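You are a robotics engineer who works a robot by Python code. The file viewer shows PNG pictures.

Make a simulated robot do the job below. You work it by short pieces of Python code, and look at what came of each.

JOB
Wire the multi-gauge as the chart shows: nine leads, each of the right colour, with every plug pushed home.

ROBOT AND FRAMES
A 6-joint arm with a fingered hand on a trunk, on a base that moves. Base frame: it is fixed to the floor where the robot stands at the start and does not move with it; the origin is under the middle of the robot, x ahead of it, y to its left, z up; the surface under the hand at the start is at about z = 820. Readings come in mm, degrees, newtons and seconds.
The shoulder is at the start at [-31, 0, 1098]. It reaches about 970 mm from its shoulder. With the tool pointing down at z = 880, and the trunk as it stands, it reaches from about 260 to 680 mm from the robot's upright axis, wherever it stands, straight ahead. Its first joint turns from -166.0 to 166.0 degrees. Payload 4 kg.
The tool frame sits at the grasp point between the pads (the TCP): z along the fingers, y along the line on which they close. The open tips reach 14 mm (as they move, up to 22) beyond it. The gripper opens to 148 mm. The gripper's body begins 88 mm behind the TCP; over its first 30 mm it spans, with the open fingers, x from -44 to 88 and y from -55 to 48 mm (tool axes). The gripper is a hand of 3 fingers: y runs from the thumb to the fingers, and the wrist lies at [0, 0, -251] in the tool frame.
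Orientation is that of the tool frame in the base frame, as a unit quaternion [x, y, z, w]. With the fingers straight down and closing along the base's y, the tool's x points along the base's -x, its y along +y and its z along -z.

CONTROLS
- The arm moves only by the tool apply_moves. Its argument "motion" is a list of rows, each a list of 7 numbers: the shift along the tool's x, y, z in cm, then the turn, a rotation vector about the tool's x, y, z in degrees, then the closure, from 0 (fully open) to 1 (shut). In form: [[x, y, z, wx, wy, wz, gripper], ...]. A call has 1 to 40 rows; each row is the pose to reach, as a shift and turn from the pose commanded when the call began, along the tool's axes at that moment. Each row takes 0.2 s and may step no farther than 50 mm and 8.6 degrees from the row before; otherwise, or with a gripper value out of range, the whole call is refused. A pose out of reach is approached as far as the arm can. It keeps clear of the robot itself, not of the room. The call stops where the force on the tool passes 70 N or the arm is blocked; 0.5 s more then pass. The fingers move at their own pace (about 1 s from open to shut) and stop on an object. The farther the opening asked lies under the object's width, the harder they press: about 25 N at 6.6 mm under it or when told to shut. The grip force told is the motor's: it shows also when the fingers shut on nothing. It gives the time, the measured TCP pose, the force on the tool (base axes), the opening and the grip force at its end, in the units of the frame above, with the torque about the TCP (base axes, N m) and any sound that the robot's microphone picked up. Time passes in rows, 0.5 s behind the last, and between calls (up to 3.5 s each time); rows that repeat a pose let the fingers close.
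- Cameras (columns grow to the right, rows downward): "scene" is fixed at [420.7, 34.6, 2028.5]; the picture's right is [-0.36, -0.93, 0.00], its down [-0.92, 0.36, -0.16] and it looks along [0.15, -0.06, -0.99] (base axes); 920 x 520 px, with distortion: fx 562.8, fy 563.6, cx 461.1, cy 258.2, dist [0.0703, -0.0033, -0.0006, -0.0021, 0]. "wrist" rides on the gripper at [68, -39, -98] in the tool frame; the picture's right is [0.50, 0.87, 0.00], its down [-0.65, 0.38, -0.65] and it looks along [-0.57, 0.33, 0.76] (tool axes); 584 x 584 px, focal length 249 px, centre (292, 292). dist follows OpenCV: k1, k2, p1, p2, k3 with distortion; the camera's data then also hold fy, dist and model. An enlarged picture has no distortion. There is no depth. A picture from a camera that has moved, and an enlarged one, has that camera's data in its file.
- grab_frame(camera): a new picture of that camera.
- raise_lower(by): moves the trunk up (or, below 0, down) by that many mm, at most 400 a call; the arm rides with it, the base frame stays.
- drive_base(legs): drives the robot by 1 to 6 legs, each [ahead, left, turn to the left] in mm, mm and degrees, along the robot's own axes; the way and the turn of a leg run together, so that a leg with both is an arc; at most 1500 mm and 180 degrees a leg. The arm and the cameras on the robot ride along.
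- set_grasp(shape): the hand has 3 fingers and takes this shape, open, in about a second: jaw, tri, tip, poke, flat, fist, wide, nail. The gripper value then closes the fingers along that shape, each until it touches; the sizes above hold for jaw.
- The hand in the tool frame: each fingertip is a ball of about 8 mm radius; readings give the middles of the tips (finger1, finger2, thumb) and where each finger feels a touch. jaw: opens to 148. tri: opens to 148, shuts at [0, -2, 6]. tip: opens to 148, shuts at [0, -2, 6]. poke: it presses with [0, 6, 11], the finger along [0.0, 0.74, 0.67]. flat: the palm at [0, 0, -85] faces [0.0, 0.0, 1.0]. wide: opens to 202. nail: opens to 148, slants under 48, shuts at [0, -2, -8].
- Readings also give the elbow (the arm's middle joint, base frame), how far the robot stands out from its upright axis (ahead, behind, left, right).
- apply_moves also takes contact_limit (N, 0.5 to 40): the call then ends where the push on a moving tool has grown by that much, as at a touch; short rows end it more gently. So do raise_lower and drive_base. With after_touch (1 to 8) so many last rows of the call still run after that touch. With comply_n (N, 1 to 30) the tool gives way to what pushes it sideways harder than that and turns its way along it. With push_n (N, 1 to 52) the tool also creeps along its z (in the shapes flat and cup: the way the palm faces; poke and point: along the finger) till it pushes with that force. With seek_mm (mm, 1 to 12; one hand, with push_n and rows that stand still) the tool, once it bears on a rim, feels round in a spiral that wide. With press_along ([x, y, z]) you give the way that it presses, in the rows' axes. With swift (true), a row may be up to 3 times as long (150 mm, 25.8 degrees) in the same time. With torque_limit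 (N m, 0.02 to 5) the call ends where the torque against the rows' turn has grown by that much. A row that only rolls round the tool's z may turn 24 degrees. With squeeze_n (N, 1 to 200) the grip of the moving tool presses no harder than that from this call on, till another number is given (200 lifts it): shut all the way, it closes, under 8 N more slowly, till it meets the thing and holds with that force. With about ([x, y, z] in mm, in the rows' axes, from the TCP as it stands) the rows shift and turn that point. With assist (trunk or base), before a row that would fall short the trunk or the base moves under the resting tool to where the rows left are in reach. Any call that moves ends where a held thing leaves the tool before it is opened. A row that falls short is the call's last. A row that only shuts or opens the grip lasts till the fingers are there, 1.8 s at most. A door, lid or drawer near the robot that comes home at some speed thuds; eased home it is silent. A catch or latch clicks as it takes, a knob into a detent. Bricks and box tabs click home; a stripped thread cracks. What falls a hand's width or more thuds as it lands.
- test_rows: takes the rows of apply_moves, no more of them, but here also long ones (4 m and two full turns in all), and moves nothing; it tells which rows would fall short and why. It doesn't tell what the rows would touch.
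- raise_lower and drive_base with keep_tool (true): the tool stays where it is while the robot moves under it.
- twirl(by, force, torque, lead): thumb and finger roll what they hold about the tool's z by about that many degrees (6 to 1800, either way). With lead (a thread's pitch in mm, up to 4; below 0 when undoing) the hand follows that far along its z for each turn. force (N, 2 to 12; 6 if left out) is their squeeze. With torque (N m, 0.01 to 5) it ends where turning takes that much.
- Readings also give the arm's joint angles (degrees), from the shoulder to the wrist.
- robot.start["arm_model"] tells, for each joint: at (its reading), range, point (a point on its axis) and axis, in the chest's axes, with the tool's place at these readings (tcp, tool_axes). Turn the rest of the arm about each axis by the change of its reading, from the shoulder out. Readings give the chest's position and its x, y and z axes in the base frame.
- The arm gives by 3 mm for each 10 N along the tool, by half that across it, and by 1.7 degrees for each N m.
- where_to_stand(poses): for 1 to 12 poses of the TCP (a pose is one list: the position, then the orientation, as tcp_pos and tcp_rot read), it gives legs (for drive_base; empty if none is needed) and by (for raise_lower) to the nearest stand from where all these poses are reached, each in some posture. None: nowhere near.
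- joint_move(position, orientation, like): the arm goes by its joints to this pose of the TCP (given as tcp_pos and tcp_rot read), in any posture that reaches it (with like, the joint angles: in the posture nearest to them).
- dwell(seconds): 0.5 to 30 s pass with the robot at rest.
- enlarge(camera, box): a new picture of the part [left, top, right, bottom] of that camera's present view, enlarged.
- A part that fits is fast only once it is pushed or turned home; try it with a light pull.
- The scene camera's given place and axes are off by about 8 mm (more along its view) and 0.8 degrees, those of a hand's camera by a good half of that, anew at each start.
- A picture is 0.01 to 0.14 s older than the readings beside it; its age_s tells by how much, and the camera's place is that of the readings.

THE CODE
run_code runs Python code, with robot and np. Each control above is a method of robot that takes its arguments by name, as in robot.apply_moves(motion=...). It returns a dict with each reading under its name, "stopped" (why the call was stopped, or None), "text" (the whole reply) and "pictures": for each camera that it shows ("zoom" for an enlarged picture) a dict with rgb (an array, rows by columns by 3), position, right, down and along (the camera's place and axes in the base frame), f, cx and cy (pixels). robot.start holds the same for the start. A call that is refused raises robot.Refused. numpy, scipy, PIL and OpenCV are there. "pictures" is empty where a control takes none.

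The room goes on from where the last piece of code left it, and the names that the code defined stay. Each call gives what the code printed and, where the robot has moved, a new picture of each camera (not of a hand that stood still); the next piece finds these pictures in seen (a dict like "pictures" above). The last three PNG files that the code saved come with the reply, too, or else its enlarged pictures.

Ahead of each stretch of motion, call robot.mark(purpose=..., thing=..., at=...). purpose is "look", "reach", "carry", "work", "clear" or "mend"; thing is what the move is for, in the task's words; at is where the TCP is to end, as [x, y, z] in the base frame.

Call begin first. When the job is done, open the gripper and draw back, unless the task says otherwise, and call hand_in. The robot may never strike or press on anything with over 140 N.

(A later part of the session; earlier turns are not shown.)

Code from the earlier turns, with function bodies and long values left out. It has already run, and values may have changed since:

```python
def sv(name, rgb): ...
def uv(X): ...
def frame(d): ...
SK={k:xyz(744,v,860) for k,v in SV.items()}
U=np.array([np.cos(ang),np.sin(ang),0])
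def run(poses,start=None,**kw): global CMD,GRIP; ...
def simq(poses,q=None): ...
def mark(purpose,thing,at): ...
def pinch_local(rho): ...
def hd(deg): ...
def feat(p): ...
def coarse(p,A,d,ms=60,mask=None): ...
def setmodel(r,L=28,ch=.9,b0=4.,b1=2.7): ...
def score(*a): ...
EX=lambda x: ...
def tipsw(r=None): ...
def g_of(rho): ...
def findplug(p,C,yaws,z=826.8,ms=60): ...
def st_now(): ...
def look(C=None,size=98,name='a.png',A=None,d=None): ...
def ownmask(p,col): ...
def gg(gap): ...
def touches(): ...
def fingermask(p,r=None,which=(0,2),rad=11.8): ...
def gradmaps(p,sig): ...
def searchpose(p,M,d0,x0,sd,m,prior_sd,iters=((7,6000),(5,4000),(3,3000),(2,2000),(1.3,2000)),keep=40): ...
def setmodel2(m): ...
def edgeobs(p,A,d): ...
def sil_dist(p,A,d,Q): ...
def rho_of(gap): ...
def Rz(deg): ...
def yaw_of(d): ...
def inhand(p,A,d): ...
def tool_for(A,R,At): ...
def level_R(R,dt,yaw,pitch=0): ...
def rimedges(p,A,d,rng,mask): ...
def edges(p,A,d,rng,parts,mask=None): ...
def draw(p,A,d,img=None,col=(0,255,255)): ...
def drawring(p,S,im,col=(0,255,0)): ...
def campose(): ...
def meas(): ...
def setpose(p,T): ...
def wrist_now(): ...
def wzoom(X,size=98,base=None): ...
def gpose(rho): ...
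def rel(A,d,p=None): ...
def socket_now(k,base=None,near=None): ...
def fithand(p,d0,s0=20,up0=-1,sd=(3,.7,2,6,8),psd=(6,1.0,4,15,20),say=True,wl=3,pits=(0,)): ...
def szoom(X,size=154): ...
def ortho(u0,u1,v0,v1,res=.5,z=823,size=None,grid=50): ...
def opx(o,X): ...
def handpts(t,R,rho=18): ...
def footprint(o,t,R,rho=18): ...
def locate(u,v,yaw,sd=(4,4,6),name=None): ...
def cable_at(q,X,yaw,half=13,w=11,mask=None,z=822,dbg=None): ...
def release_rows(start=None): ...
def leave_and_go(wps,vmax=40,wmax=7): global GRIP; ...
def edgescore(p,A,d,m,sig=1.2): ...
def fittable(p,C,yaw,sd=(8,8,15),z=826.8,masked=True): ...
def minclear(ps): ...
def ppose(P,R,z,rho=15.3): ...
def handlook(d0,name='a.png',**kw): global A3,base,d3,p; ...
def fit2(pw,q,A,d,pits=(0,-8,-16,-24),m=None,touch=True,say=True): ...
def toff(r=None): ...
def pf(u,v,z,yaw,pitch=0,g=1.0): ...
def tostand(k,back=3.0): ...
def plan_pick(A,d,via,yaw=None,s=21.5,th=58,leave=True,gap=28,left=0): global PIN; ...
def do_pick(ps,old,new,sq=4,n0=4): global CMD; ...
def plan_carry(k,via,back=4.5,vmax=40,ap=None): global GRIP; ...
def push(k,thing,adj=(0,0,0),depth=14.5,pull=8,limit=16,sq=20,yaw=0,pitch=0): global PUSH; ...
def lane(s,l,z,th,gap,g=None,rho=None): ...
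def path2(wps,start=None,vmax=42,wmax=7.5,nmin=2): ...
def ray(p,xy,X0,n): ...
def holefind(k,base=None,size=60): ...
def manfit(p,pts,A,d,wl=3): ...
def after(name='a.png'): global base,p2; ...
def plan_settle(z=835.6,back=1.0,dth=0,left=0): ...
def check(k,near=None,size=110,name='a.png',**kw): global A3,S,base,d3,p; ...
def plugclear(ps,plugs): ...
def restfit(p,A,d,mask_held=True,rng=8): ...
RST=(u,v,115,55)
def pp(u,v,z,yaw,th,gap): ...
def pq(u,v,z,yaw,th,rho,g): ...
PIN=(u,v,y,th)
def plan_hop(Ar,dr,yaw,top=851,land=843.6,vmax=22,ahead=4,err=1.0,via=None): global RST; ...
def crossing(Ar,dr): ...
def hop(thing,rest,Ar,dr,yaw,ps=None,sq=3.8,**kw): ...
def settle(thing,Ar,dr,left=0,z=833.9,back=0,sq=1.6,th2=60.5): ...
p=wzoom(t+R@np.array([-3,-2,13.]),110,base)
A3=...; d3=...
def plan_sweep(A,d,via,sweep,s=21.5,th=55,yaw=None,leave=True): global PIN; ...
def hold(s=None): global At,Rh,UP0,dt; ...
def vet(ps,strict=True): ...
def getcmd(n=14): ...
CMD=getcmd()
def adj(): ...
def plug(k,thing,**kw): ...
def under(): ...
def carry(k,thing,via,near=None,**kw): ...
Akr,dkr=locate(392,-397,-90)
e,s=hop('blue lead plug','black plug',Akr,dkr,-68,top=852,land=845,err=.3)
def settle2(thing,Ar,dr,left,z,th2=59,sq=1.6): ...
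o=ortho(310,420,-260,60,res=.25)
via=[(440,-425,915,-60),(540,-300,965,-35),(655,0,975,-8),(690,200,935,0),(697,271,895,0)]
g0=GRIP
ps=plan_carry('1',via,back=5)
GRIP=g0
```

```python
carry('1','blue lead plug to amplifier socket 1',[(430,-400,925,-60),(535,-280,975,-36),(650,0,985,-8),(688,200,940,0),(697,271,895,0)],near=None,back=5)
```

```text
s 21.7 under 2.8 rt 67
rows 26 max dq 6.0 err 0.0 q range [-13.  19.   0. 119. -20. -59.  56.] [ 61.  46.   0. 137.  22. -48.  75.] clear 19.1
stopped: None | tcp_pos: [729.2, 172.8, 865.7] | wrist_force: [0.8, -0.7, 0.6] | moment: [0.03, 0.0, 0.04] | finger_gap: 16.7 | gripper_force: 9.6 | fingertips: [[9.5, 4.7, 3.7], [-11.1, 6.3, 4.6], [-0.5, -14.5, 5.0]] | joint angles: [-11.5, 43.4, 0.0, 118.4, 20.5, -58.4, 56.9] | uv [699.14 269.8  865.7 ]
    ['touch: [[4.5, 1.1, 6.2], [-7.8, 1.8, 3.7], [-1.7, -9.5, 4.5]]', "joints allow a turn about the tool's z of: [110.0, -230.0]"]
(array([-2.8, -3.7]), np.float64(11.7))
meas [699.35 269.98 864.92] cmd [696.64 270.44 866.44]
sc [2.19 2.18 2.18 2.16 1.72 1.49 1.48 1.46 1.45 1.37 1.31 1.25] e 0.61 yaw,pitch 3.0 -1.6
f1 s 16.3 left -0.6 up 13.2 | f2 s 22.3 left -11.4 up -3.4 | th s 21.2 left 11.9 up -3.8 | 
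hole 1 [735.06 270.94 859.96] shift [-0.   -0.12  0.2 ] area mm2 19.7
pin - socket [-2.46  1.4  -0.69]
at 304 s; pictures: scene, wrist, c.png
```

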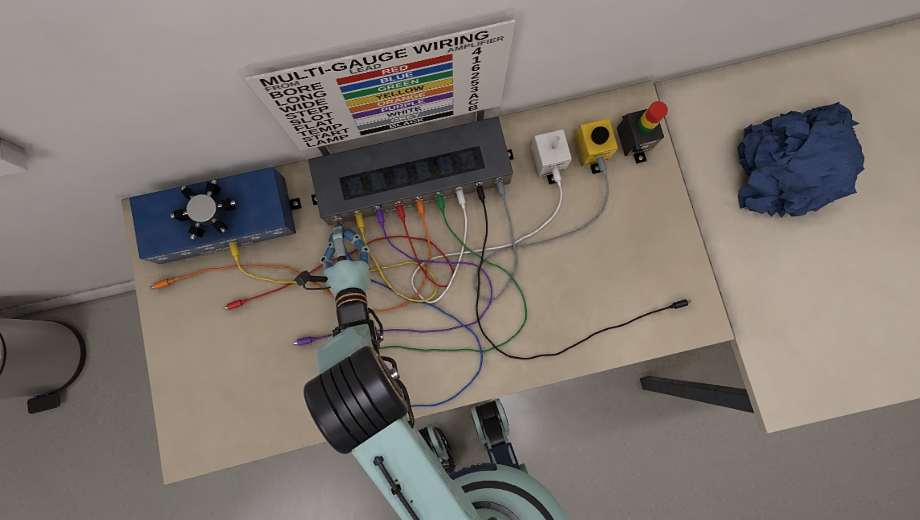

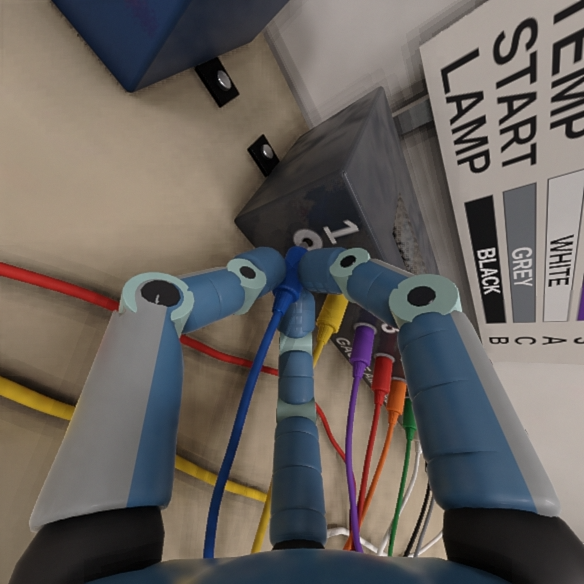

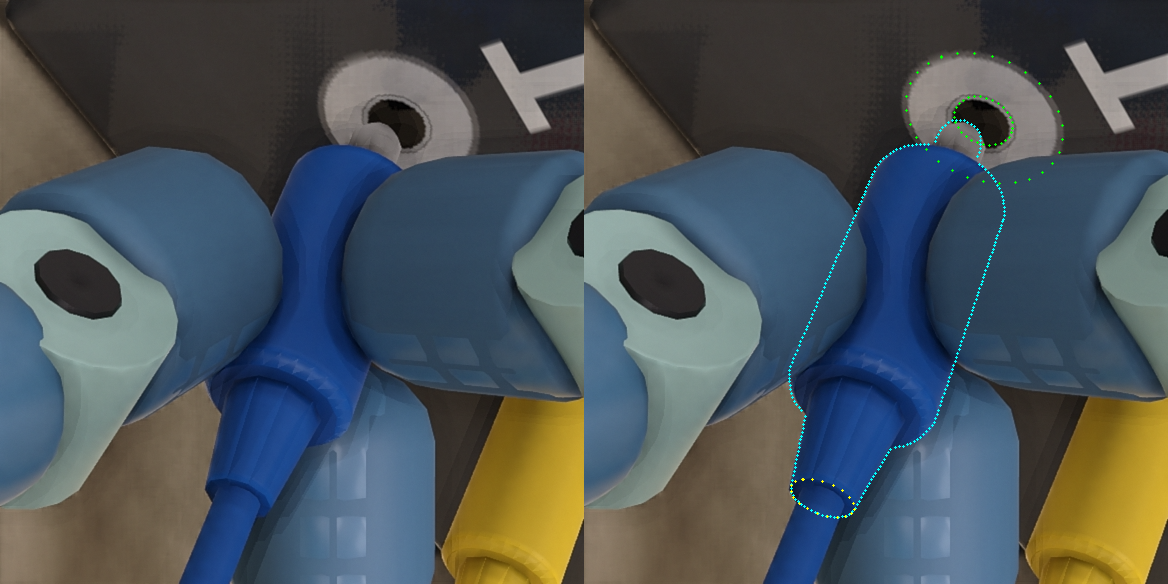

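```python
r=plug('1','blue lead plug into amplifier socket 1',pull=8.3)
```

```text
stopped: None | tcp_pos: [738.2, 170.6, 866.8] | wrist_force: [-1.1, -0.3, -1.1] | moment: [0.02, 0.02, 0.06] | finger_gap: 16.4 | gripper_force: 14.5 | fingertips: [[8.8, 4.9, 3.3], [-10.6, 7.8, 3.8], [-0.5, -14.5, 5.0]] | joint angles: [-12.0, 44.5, 0.0, 116.5, 22.7, -59.3, 55.9] | uv [708.36 268.84 866.8 ]
    ['mean force: [-0.83, 0.7, -1.15]', 'touch: [[3.6, 1.0, 5.7], [-6.9, 2.8, 3.7], [-0.6, -8.3, 4.1]]', "joints allow a turn about the tool's z of: [110.0, -220.0]"]
force uvz [-1.05 -0.45 -1.1 ] (array([-2. , -6.6]), np.float64(12.3))
pin - socket [ 5.97 -0.49  0.04] e 0.57 meas-cmd [ 1.8  -0.69  0.33]
NO SNAP
at 307 s; pictures: scene, wrist, a.png, map.png
```

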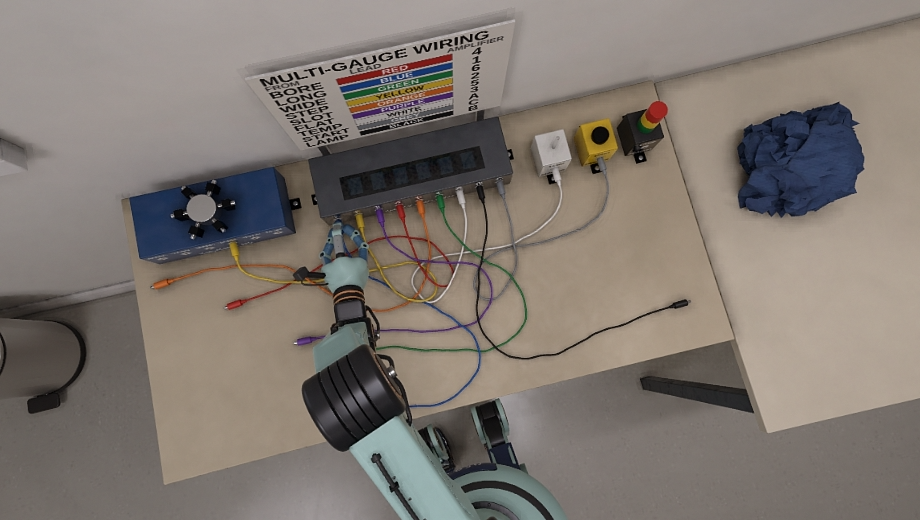

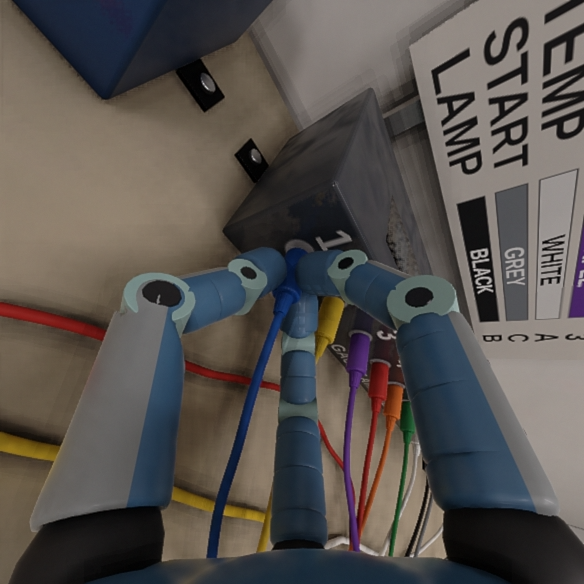

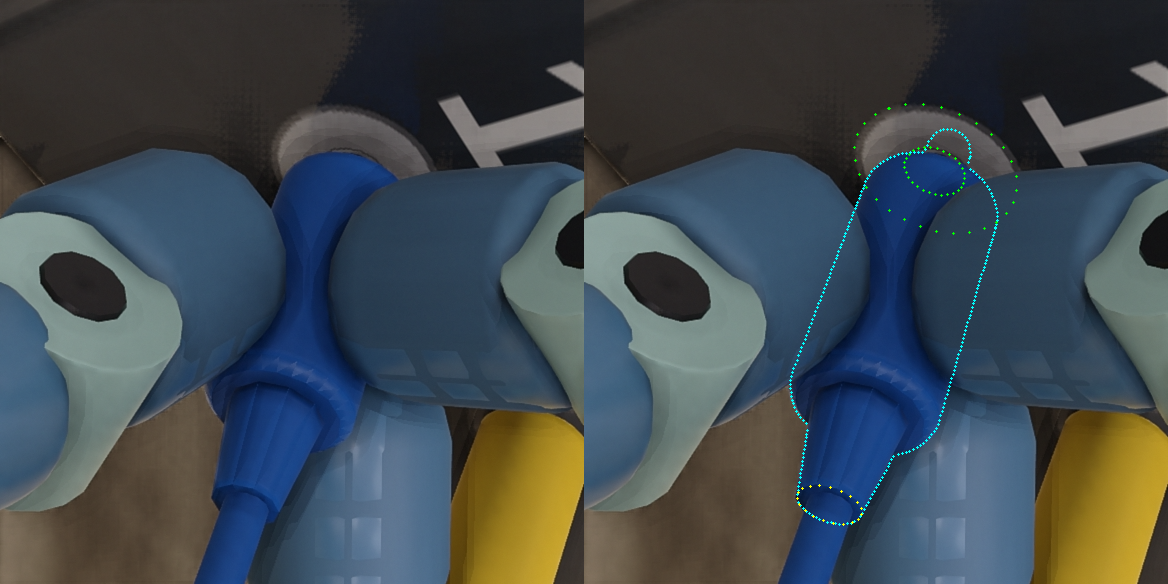

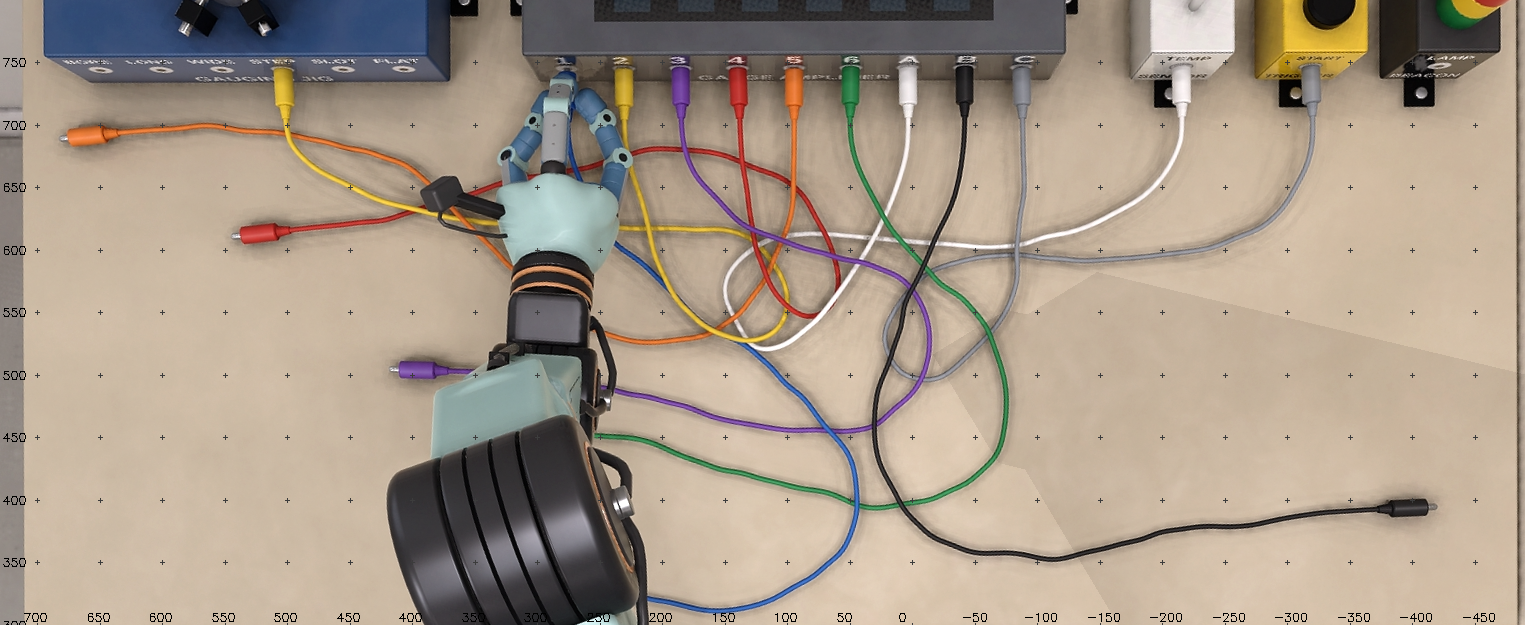

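```python
def again(thing,depth=18.5,to=8.2,limit=26):
    ps=[PUSH(x) for x in (11,14,depth-2,depth-.8,depth,depth,depth-5,to,to,to)]
    mark('work',thing,PUSH(depth)[0]);r=run(ps,start=CMD,squeeze_n=20,contact_limit=limit)
    print('force uvz',uv(np.array(r['wrist_force'])),toff());after();print('SNAP' if 'snap' in r['text'] else 'NO SNAP');return r
r=again('blue lead plug into amplifier socket 1')
```

```text
stopped: None | tcp_pos: [742.4, 170.7, 866.0] | wrist_force: [5.9, 0.4, -0.3] | moment: [0.02, -0.01, 0.0] | finger_gap: 14.1 | gripper_force: 20.0 | fingertips: [[8.8, 4.9, 3.3], [-8.6, 8.3, 3.3], [-0.7, -12.5, 4.9]] | joint angles: [-11.9, 44.8, 0.0, 116.1, 22.6, -59.4, 55.9] | uv [712.51 269.5  866.  ]
    ['mean force: [5.44, 0.41, 0.62]', 'touch: [[4.2, 1.2, 6.0], [-5.8, 3.6, 3.6], [-0.7, -9.2, 5.3]]', "joints allow a turn about the tool's z of: [110.0, -220.0]", 'heard: snap']
force uvz [ 5.79  1.19 -0.3 ] (array([-0.4, -5.5]), np.float64(11.2))
pin - socket [10.31 -0.14  0.03] e 0.48 meas-cmd [ 4.85 -0.31 -0.27]
SNAP
at 310 s; pictures: scene, wrist, a.png
```

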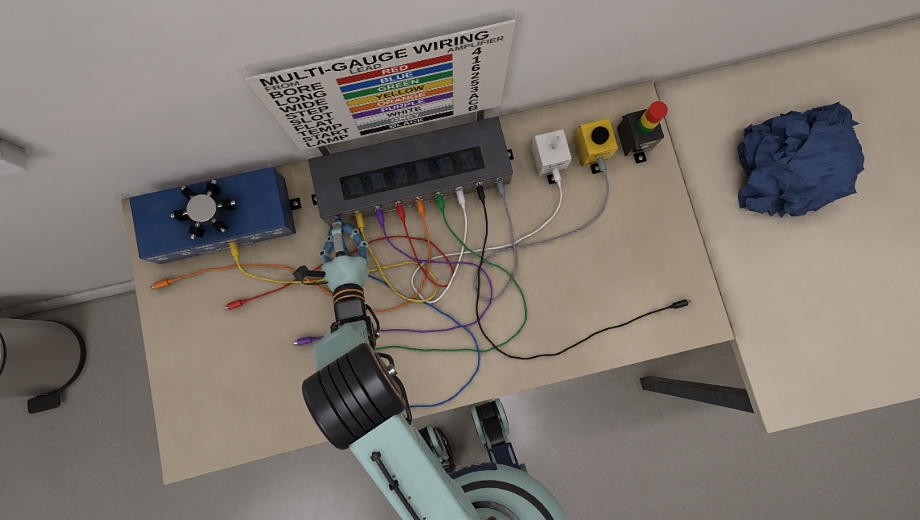

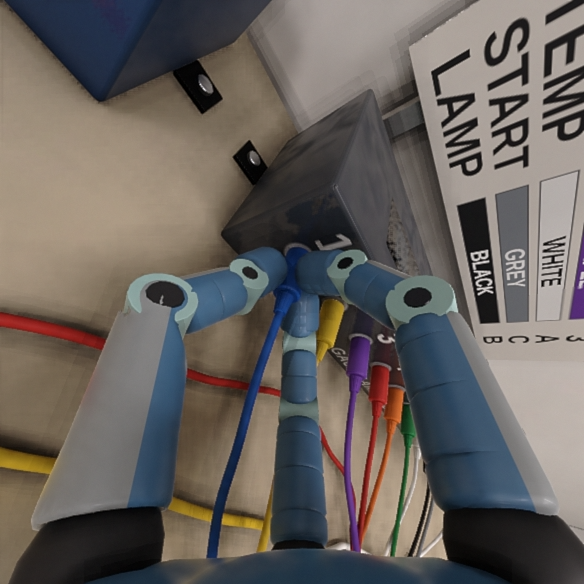

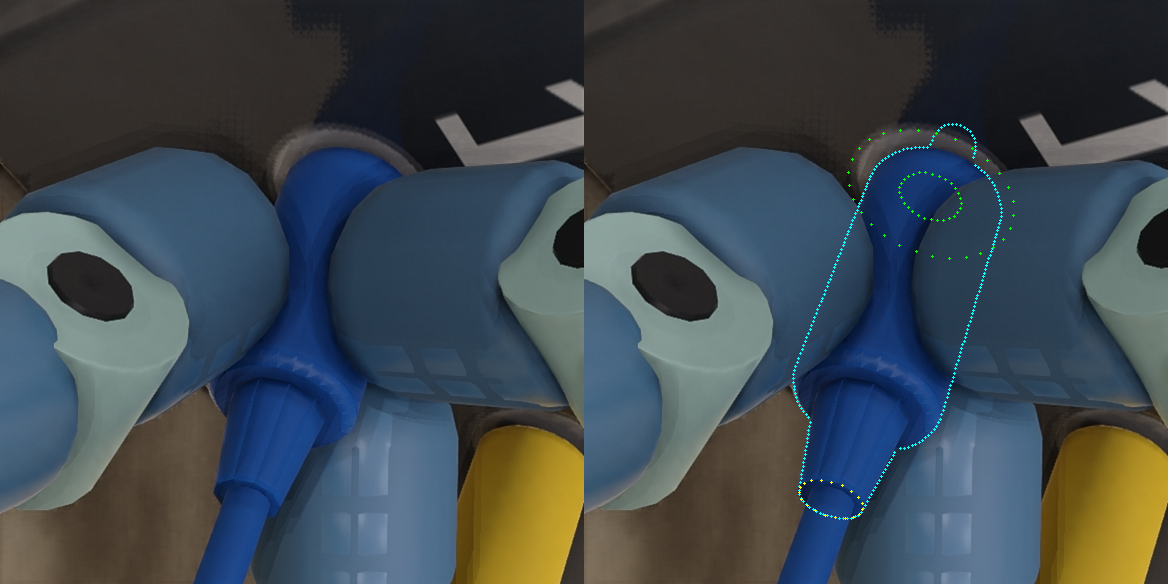

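```python
Aol,dol=locate(692,658,93,name='a.png');Arl,drl=locate(614,522,95,name='b.png')
u,v,_=uv(Aol-20*dol)
for y in (70,74,77,80,83,86):
    print(y,[minclear([pp(u,v,z,y,th,g)]) for z,th,g in ((836,54,27),(828,54,22),(836,54,24),(836,58,24),(856,54,24))])
o=ortho(560,760,330,720,res=.35);sv('map.png',o['im'])
```

```text
plug front [689.25 671.64 826.8 ] yaw 96.3 sc 3.4 e 0.42
plug front [611.48 534.62 826.8 ] yaw 96.7 sc 3.4 e 0.53
70 [5.7, 6.7, 6.3, 6.8, 6.3]
74 [1.3, 2.2, 1.9, 2.3, 1.9]
77 [-1.9, -1.0, -1.4, -1.0, -1.4]
80 [-5.1, -4.2, -4.5, -4.2, -4.5]
83 [-8.1, -7.2, -7.6, -7.3, -7.6]
86 [-10.0, -10.0, -10.0, -10.0, -10.0]
at 310 s; pictures: a.png, b.png, map.png
```

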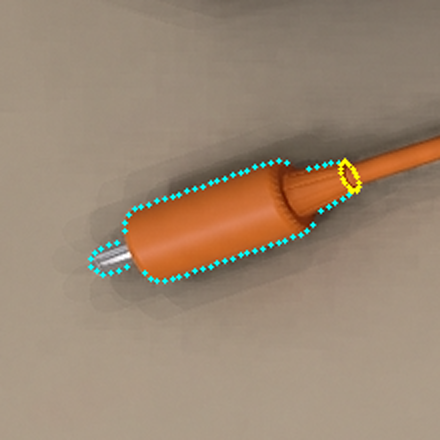

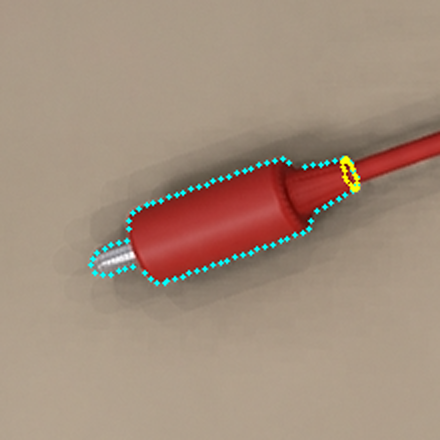

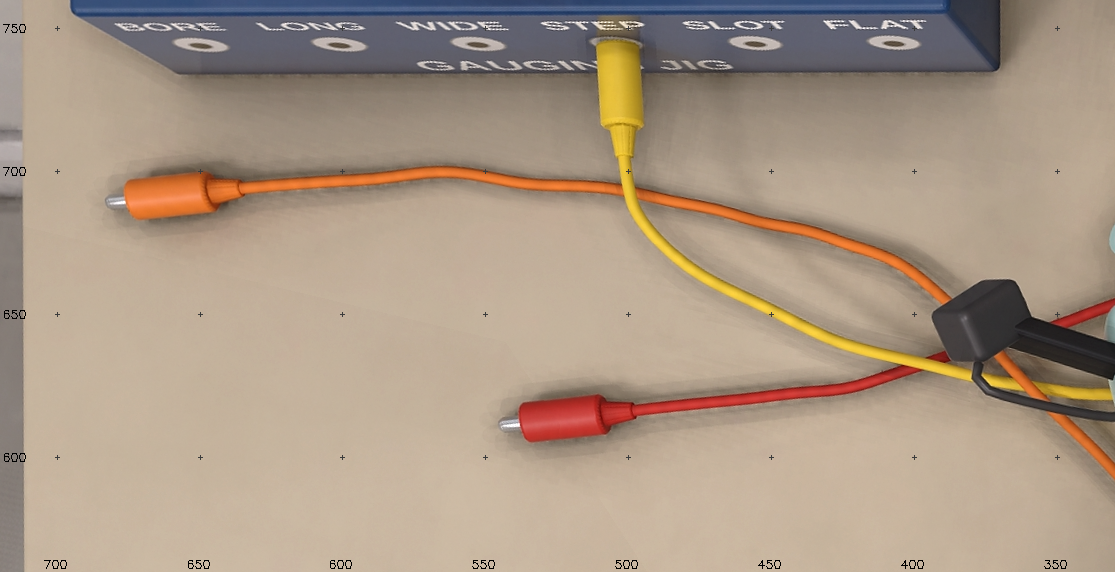

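```python
def plan_sweep2(A,d,via,sweep,yh0,s=22,th=54,k=.22,g0=30):
    "as plan_sweep (to the left), with the hand turning from yh0 into line with the plug"
    global PIN
    y=yaw_of(d);P=A-s*d;a=frame(d)[0];y2=y+sweep*k
    def at(l,c,yh,gap,b=0): return tuple(uv(P+a*(l-c)-d*(b+l*l/520)+hd(yh+90)*rho_of(gap)*.866)[:2])
    w=via+[pp(*at(0,19.5,yh0-1,g0,5),856,yh0-1,th,g0),pp(*at(0,17.6,yh0,g0),838,yh0,th,g0)]
    ps=leave_and_go(w);n=int(np.ceil((y2-yh0-2)/7.3))
    ps+=[pp(*at(0,14.6,yh0+2,g0),834,yh0+2,th,g0)]
    for i in range(1,n+1):
        f=i/n;yh=yh0+2+(y2-yh0-2)*f;g=g0+(25-g0)*f;ps+=[pp(*at((sweep-2)*f,14.3,yh,g),833.4-2.2*(i==n),yh,th,g)]
    u,v=uv(P+a*sweep-d*sweep*sweep/520)[:2];u1,v1=uv(P+a*(sweep+1)-d*sweep*sweep/520)[:2];PIN=(u,v,y2,th)
    return ps+[pp(u1,v1,828.4,y2,th,22),pq(u,v,827.7,y2,th,17,gg(18)),pq(u,v,827.3,y2,th,15.5,gg(13)),pq(u,v,827.1,y2,th,15,gg(11.5))]
def seated(k): return (SK[k],U)
def plugclear2(ps,ks):
    m=1e9
    for t,R,g in ps:
        H=handpts(t,R,rho_of(148*(1-g)) if g<.9 else 15);C=np.array([c for c,_ in H]);rr=np.array([r_ for _,r_ in H])
        for k in ks:
            s=np.clip((SK[k]-C)@U,0,41);m=min(m,(np.linalg.norm(C-(SK[k]-s[:,None]*U),axis=1)-rr-np.where(s>29,4,7)).min())
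    return round(float(m),1)
ps=plan_sweep2(Aol,dol,[pp(665,400,915,22,56,29),pp(668,580,905,62,54,30)],30,71);vet(ps,False)
print(PIN,[minclear([q]) for q in ps[-13:]],plugclear2(ps,['STEP']),plugclear(ps,[(Arl,drl)]))
for y in (112,115,118):
    u,v,_=uv(Arl-14*drl+4*hd(y));print(y,[plugclear2([pq(u,v,z,y,th,15,.92)],['STEP']) for z,th in ((851,54),(845,54),(834,59))],np.round(simq([pq(u,v,834,y,59,15,.92)])[-1],1))
```

```text
rows 28 max dq 16.3 err 0.0 q range [ -24.   30.    0.   26. -124.  -66.   54.] [-12.  78.   0. 122.  23. -25. 141.] clear -4.0
(np.float64(662.0423865859965), np.float64(644.7597723312258), np.float64(102.90569380567811), 54) [9.7, 3.7, 5.2, 6.2, 5.9, 5.4, 5.2, 5.3, 1.4, -1.3, -3.1, -3.7, -4.0] 33.9 37.3
112 [6.8, 6.1, 8.8] [ -10.    63.3    0.    60.5 -118.4  -72.5  112.7  141.     0. ]
115 [5.9, 5.0, 6.2] [ -10.1   65.2    0.    56.2 -120.6  -75.6  113.9  143.2    0. ]
118 [5.6, 3.2, 2.8] [ -10.3   67.3    0.    51.4 -122.7  -78.9  115.1  145.3    0. ]
at 310 s; pictures: none, as the robot has not moved
```

```python
ps=plan_sweep2(Aol,dol,[pp(660,400,915,22,56,29),pp(665,580,905,62,54,30)],31,71,k=0,s=21.5);vet(ps,False)
print(PIN,[minclear([q]) for q in ps],plugclear2(ps,['STEP']),plugclear(ps,[(Arl,drl)]))
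print(np.round(simq(ps)[-14:],1))
```

```text
rows 27 max dq 16.3 err 0.0 q range [ -24.   30.    0.   44. -118.  -60.   54.] [-12.  70.   0. 123.  23. -25. 134.] clear 3.8
(np.float64(661.0064042632006), np.float64(645.0303162818301), np.float64(96.30569380567812), 54) [5.0, 6.4, 10.0, 21.4, 41.4, 50.6, 57.6, 59.2, 60.9, 60.2, 58.0, 54.7, 50.2, 40.9, 26.5, 10.2, 3.8, 5.2, 6.2, 7.7, 8.9, 10.4, 12.1, 12.1, 11.7, 13.3, 13.3] 34.4 36.3
[[ -21.    41.9    0.    90.5  -72.8  -26.2  109.    16.2    0. ]
 [ -22.3   47.3    0.    81.   -84.3  -27.1  119.3   11.5    0. ]
 [ -23.3   54.     0.    70.4  -93.6  -28.4  128.    10.6    0. ]
 [ -23.7   58.9    0.    64.   -97.4  -29.6  131.2    6.4    0. ]
 [ -23.8   60.6    0.    62.9  -96.8  -30.   130.     1.7    0. ]
 [ -23.4   61.3    0.    62.1  -98.3  -31.9  130.     1.8    0. ]
 [ -22.2   62.5    0.    59.4 -103.8  -37.5  131.4    5.6    0. ]
 [ -21.3   64.     0.    55.9 -108.9  -43.3  132.5    5.8    0. ]
 [ -20.4   66.     0.    51.3 -113.5  -49.3  133.5    6.1    0. ]
 [ -19.8   68.9    0.    45.3 -117.6  -55.7  134.5    6.4    0. ]
 [ -19.7   69.4    0.    44.9 -117.6  -55.7  134.4    0.5    0. ]
 [ -19.6   69.7    0.    44.4 -117.7  -55.8  134.5    0.5    0. ]
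 [ -19.6   69.8    0.    44.4 -117.7  -55.8  134.4    0.1    0. ]
 [ -19.5   69.8    0.    44.4 -117.7  -55.8  134.3    0.     0. ]]
at 310 s; pictures: none, as the robot has not moved
```

```python
r=do_pick(ps,'blue lead plug','orange lead plug');handlook(hd(100),s0=21,up0=1)
```

```text
stopped: None | tcp_pos: [722.8, 173.0, 889.4] | wrist_force: [-0.3, -1.2, -0.6] | moment: [0.01, 0.02, 0.01] | finger_gap: 30.2 | gripper_force: 0.1 | fingertips: [[20.2, 12.0, 6.6], [-21.9, 11.8, 6.1], [0.6, -23.1, 5.9]] | joint angles: [-12.6, 40.4, 0.0, 120.6, 23.4, -59.4, 55.7] | uv [692.77 269.13 889.4 ]
    ["joints allow a turn about the tool's z of: [110.0, -220.0]"]
stopped: None | tcp_pos: [742.2, 550.0, 837.7] | wrist_force: [-0.5, 1.0, 2.1] | moment: [0.04, 0.03, 0.02] | finger_gap: 21.6 | gripper_force: 4.1 | fingertips: [[10.5, 5.9, 2.7], [-11.5, 8.4, 4.0], [-0.3, -16.1, 3.0]] | joint angles: [-19.5, 69.8, 0.0, 44.2, -117.8, -55.9, 134.9] | uv [661.03 645.29 837.7 ]
    ['touch: [-, [-9.6, 2.2, 4.4], [-4.5, -12.9, 9.2]]', "joints allow a turn about the tool's z of: [30.0, -300.0]"]
(array([2.5, 9.4]), np.float64(13.5))
meas [660.63 645.34 837.5 ] cmd [661.39 644.62 836.69]
fit sc [2.4] e 0.59 pin [650.82 673.39 827.71] yaw,pitch [106.1   -0.62] s,left,up [21.85  0.87  1.07]
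f1 s 11.0 left -3.4 up 17.7 | f2 s 22.3 left -14.2 up 1.9 | th s 19.9 left 12.7 up 1.5 |
at 316 s; pictures: scene, wrist, a.png
```

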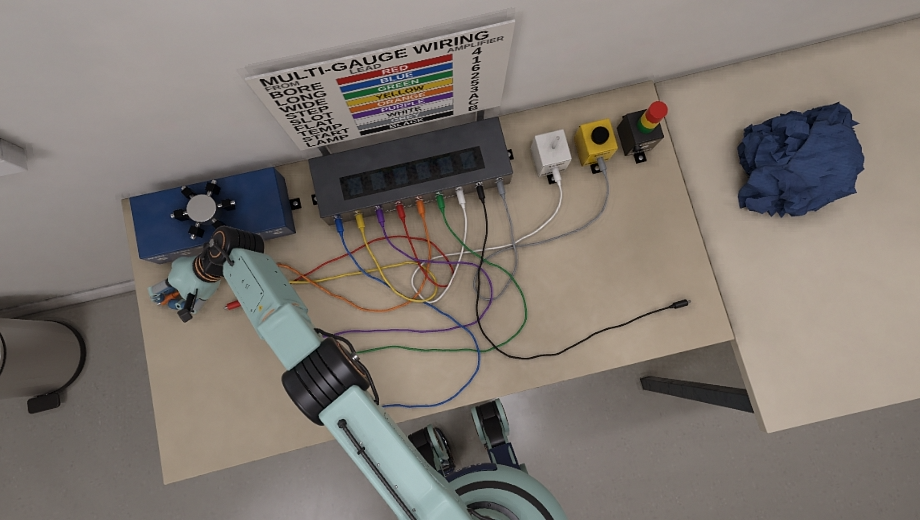

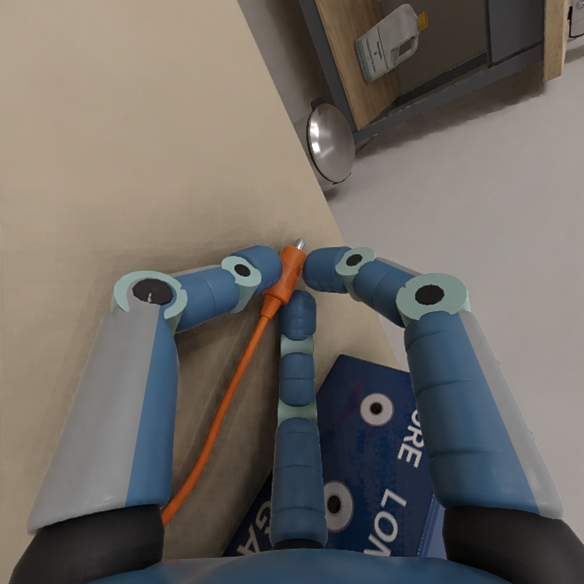

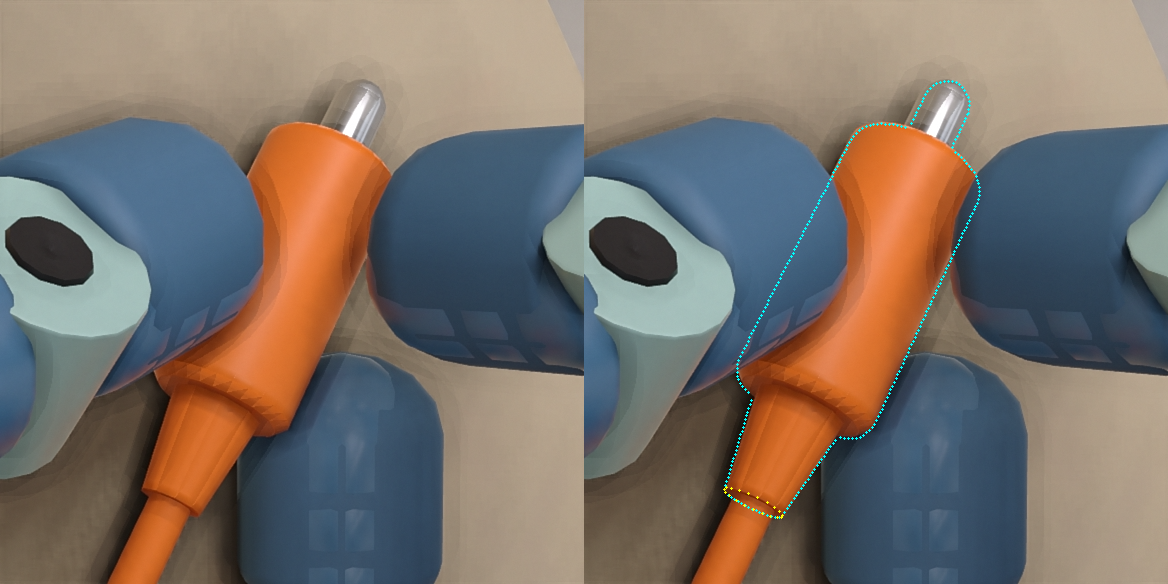

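```python
ps=plan_hop(Arl,drl,113,top=851,land=844,err=.5,vmax=21,via=[pq(627,587,850,107,54,15,GRIP)])
print(plugclear2(ps,['STEP']),[plugclear([q],[(Arl,drl)]) for q in ps],minclear(ps))
if plugclear2(ps,['STEP'])>3 and minclear(ps)>5 and plugclear(ps,[(Arl,drl)])>2: e,s=hop('orange lead plug','red plug',Arl,drl,113,ps=ps,sq=3.6)
```

```text
5.0 [39.8, 34.0, 26.1, 22.0, 17.3, 13.4, 10.3, 9.6, 10.1, 6.2, 4.5] 13.4
rows 11 max dq 3.5 err 0.0 q range [ -19.   61.    0.   44. -124.  -71.  116.] [ -11.   69.    0.   61. -119.  -57.  135.] clear 13.4
stopped: None | tcp_pos: [679.4, 435.3, 855.4] | wrist_force: [-0.6, 0.4, -0.5] | moment: [0.0, -0.05, 0.0] | finger_gap: 15.9 | gripper_force: 3.7 | fingertips: [[9.9, 5.6, 3.5], [-12.5, 7.7, 5.1], [0.6, -16.1, 6.2]] | joint angles: [-11.1, 60.7, 0.0, 60.4, -123.5, -70.8, 116.2] | uv [614.31 523.16 855.4 ]
    ['touch: [-, [-11.9, 0.9, 5.6], [-4.1, -11.4, 6.8]]', "joints allow a turn about the tool's z of: [50.0, -280.0]"]
(array([5. , 4.1]), np.float64(13.6))
meas [613.87 524.15 854.4 ] cmd [612.49 524.31 853.59]
fit sc [2.34 2.35] e 0.61 pin [596.13 549.57 842.68] yaw,pitch [122.93   0.53] s,left,up [21.59  0.63 -0.06]
f1 s 11.6 left -2.8 up 19.1 | f2 s 23.3 left -13.5 up 3.0 | th s 18.1 left 13.2 up 2.7 | 
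s 20.7 crossing behind pinch -1.2 at rest s 9.4 angle -26.2 shift left 2.5
at 318 s; pictures: scene, wrist, b.png
```

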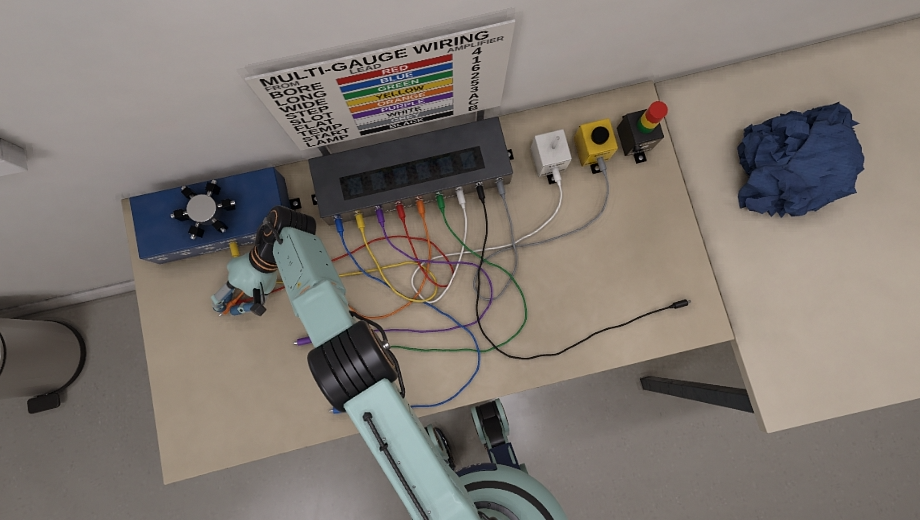

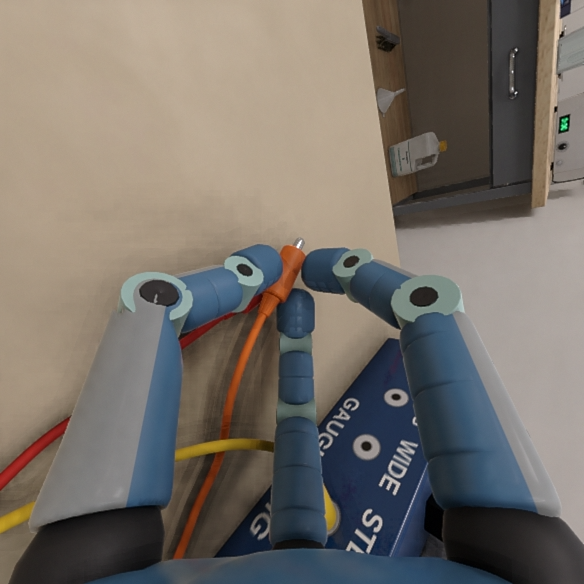

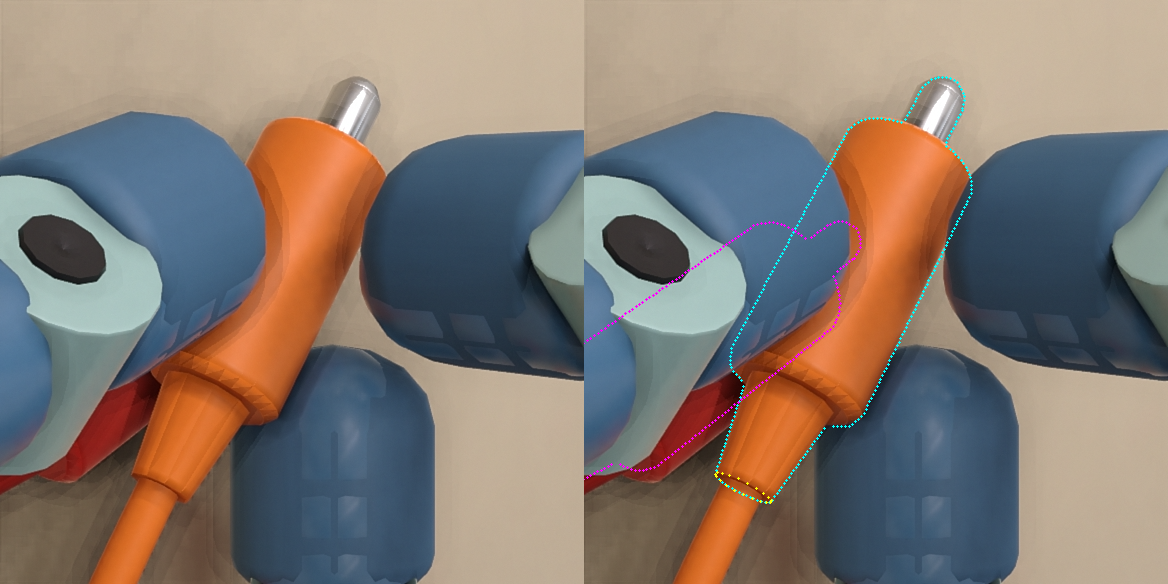

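```python
settle('orange lead plug',Arl,drl,left=1.4,z=833.8,th2=59);print(under())
```

```text
stopped: None | tcp_pos: [678.2, 434.1, 845.3] | wrist_force: [0.8, -0.7, 3.2] | moment: [-0.03, -0.06, 0.05] | finger_gap: 15.4 | gripper_force: 1.2 | fingertips: [[11.3, 5.5, 4.0], [-8.9, 8.8, 4.5], [0.4, -15.4, 6.5]] | joint angles: [-10.0, 63.7, 0.0, 59.1, -119.4, -73.6, 113.3] | uv [613.28 521.8  845.3 ]
    ['touch: [-, [-7.9, 3.4, 10.8], [-1.7, -9.9, 5.7]]', "joints allow a turn about the tool's z of: [60.0, -280.0]"]
(array([ 7.8, -2.4]), np.float64(13.0))
meas [612.41 522.68 844.45] cmd [611.53 522.99 843.31]
fit sc [2.25 2.23 2.26] e 0.68 pin [593.83 549.91 837.52] yaw,pitch [122.21  -4.59] s,left,up [21.35  1.08  5.82]
f1 s 14.4 left -2.2 up 13.7 | f2 s 22.9 left -13.3 up -1.3 | th s 19.0 left 12.2 up -4.6 | 
2.9232368491761522
at 320 s; pictures: scene, wrist, a.png
```

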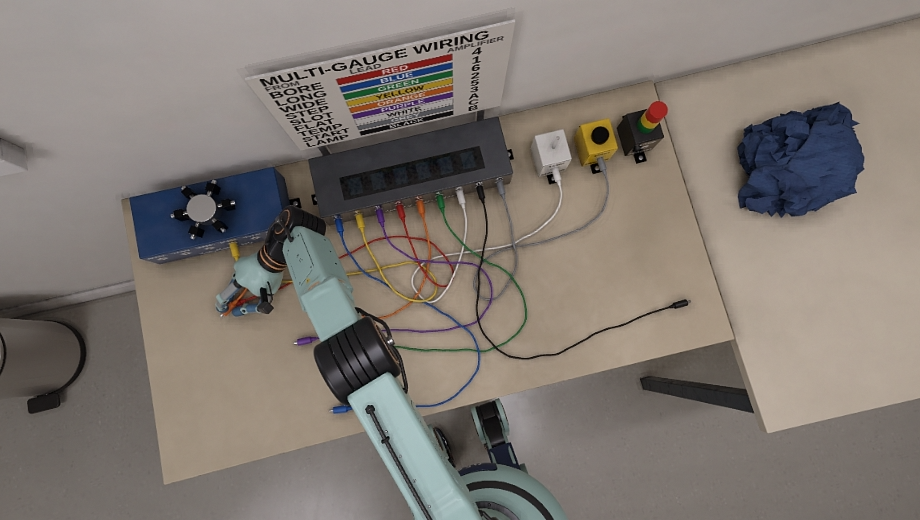

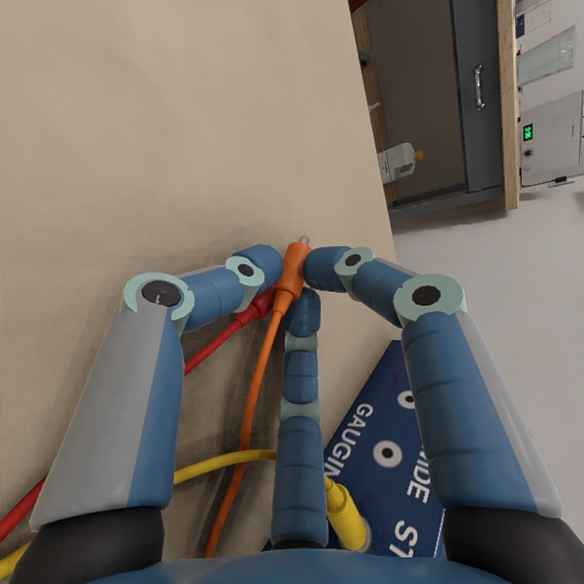

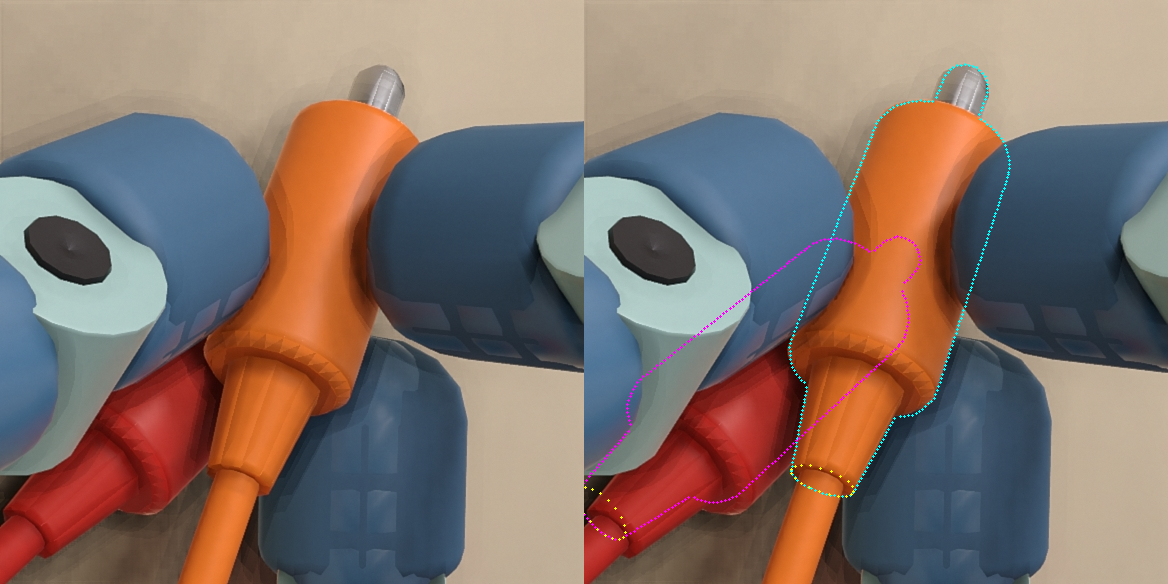

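```python
via=[(572,545,885,95),(590,500,915,50),(660,452,908,10),(697,445,890,0)]
g0=GRIP;ps=plan_carry('SLOT',via,back=5);vet(ps,False);GRIP=g0;print(plugclear2(ps,['STEP']))
if minclear(ps)>10 and plugclear2(ps,['STEP'])>1: carry('SLOT','orange lead plug to the SLOT socket',via,near=['FLAT'],back=5)
```

```text
s 21.8 under 2.8 rt 67
rows 21 max dq 13.0 err 0.0 q range [ -32.   33.    0.   59. -119.  -74.   41.] [ -9.  64.   0. 127.  48. -53. 113.] clear 18.7
7.8
s 21.8 under 2.8 rt 67
rows 21 max dq 13.0 err 0.0 q range [ -32.   33.    0.   59. -119.  -74.   41.] [ -9.  64.   0. 127.  48. -53. 113.] clear 18.7
stopped: None | tcp_pos: [750.8, 347.1, 868.0] | wrist_force: [0.3, 1.3, 0.7] | moment: [0.01, -0.02, -0.01] | finger_gap: 13.3 | gripper_force: 9.9 | fingertips: [[8.3, 4.2, 3.0], [-6.5, 7.3, 3.7], [0.4, -15.4, 6.5]] | joint angles: [-30.4, 49.2, 0.0, 101.1, 46.4, -53.3, 41.6] | uv [696.98 445.42 868.  ]
    ['touch: [[4.5, 0.9, 5.5], [-4.8, 3.1, 3.5], [-1.2, -10.2, 4.6]]', "joints allow a turn about the tool's z of: [130.0, -210.0]"]
(array([ 1. , -4.1]), np.float64(11.9))
meas [697.67 446.07 866.84] cmd [696.03 444.04 866.41]
sc [2.31 2.27 2.27 2.27 2.27 2.12 1.85 1.81 1.81 1.49 1.47 1.3 ] e 0.74 yaw,pitch 3.5 -1.4
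f1 s 17.5 left -1.5 up 12.7 | f2 s 21.6 left -11.0 up 1.6 | th s 19.7 left 12.3 up -3.6 | 
hole SLOT [734.53 444.82 860.93] shift [-0.    0.17  1.18] area mm2 20.6
by rings [nan nan nan]
pin - socket [-3.58  4.68 -0.05]
at 325 s; pictures: scene, wrist, c.png
```

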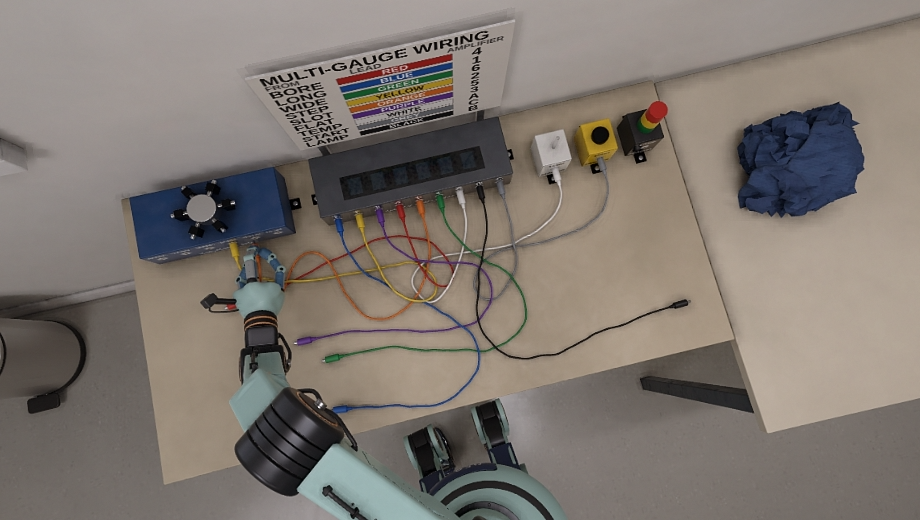

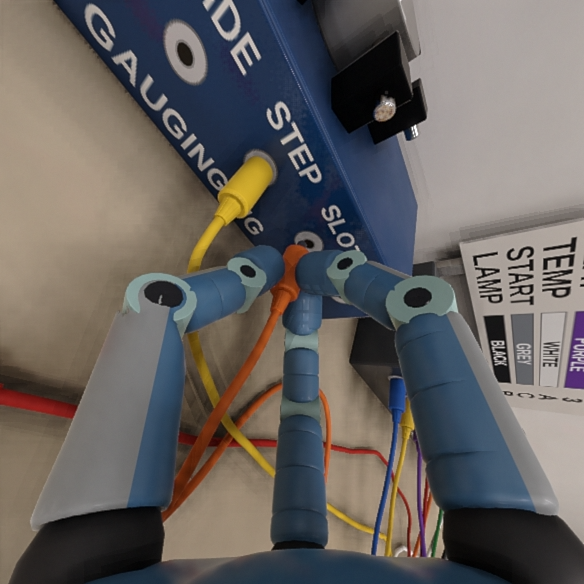

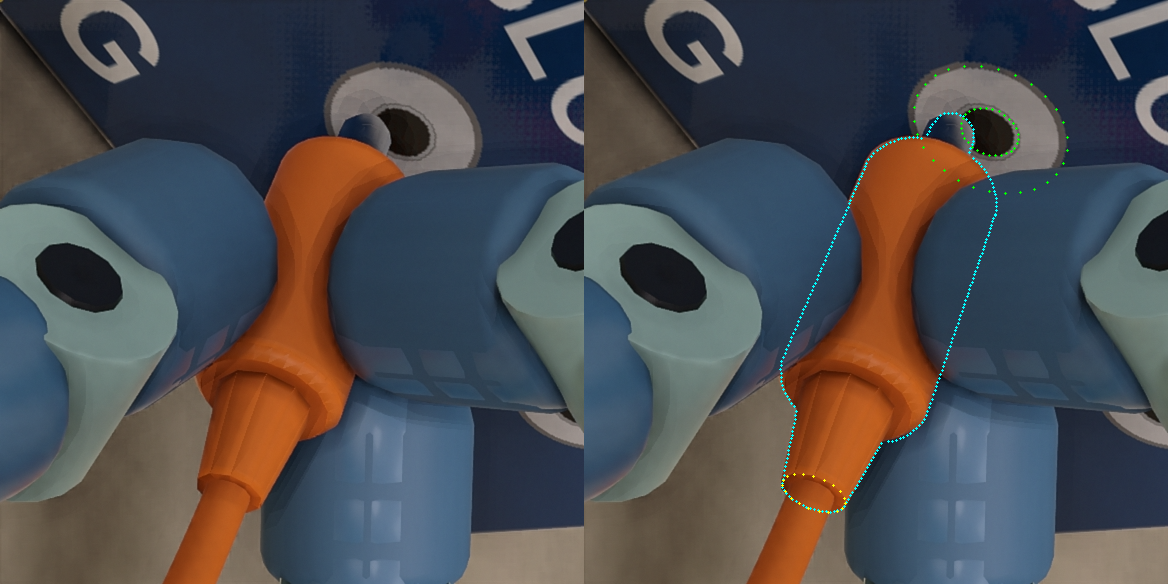

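```python
r=plug('SLOT','orange lead plug into the SLOT socket',depth=17.2,pull=9.0,limit=25)
```

```text
stopped: None | tcp_pos: [762.5, 343.4, 867.2] | wrist_force: [-0.5, 1.5, 3.7] | moment: [0.0, -0.01, -0.03] | finger_gap: 9.5 | gripper_force: 0.1 | fingertips: [[8.0, -0.2, 4.3], [0.1, 7.2, 1.9], [-0.3, -12.7, 5.6]] | joint angles: [-30.4, 50.7, 0.0, 98.5, 48.5, -54.5, 40.6] | uv [709.07 443.33 867.2 ]
    ['mean force: [1.66, 2.3, 2.55]', 'touch: [-, [-0.9, 3.1, 6.7], [-3.5, -7.5, 7.4]]', "joints allow a turn about the tool's z of: [130.0, -210.0]", 'heard: snap']
force uvz [-0.7   1.42  3.7 ] (array([9.5, 2.3]), np.float64(10.1))
pin - socket [ 8.38  1.76 -2.69] e 0.79 meas-cmd [0.83 1.93 0.47]
SNAP
at 328 s; pictures: scene, wrist, a.png, map.png
```

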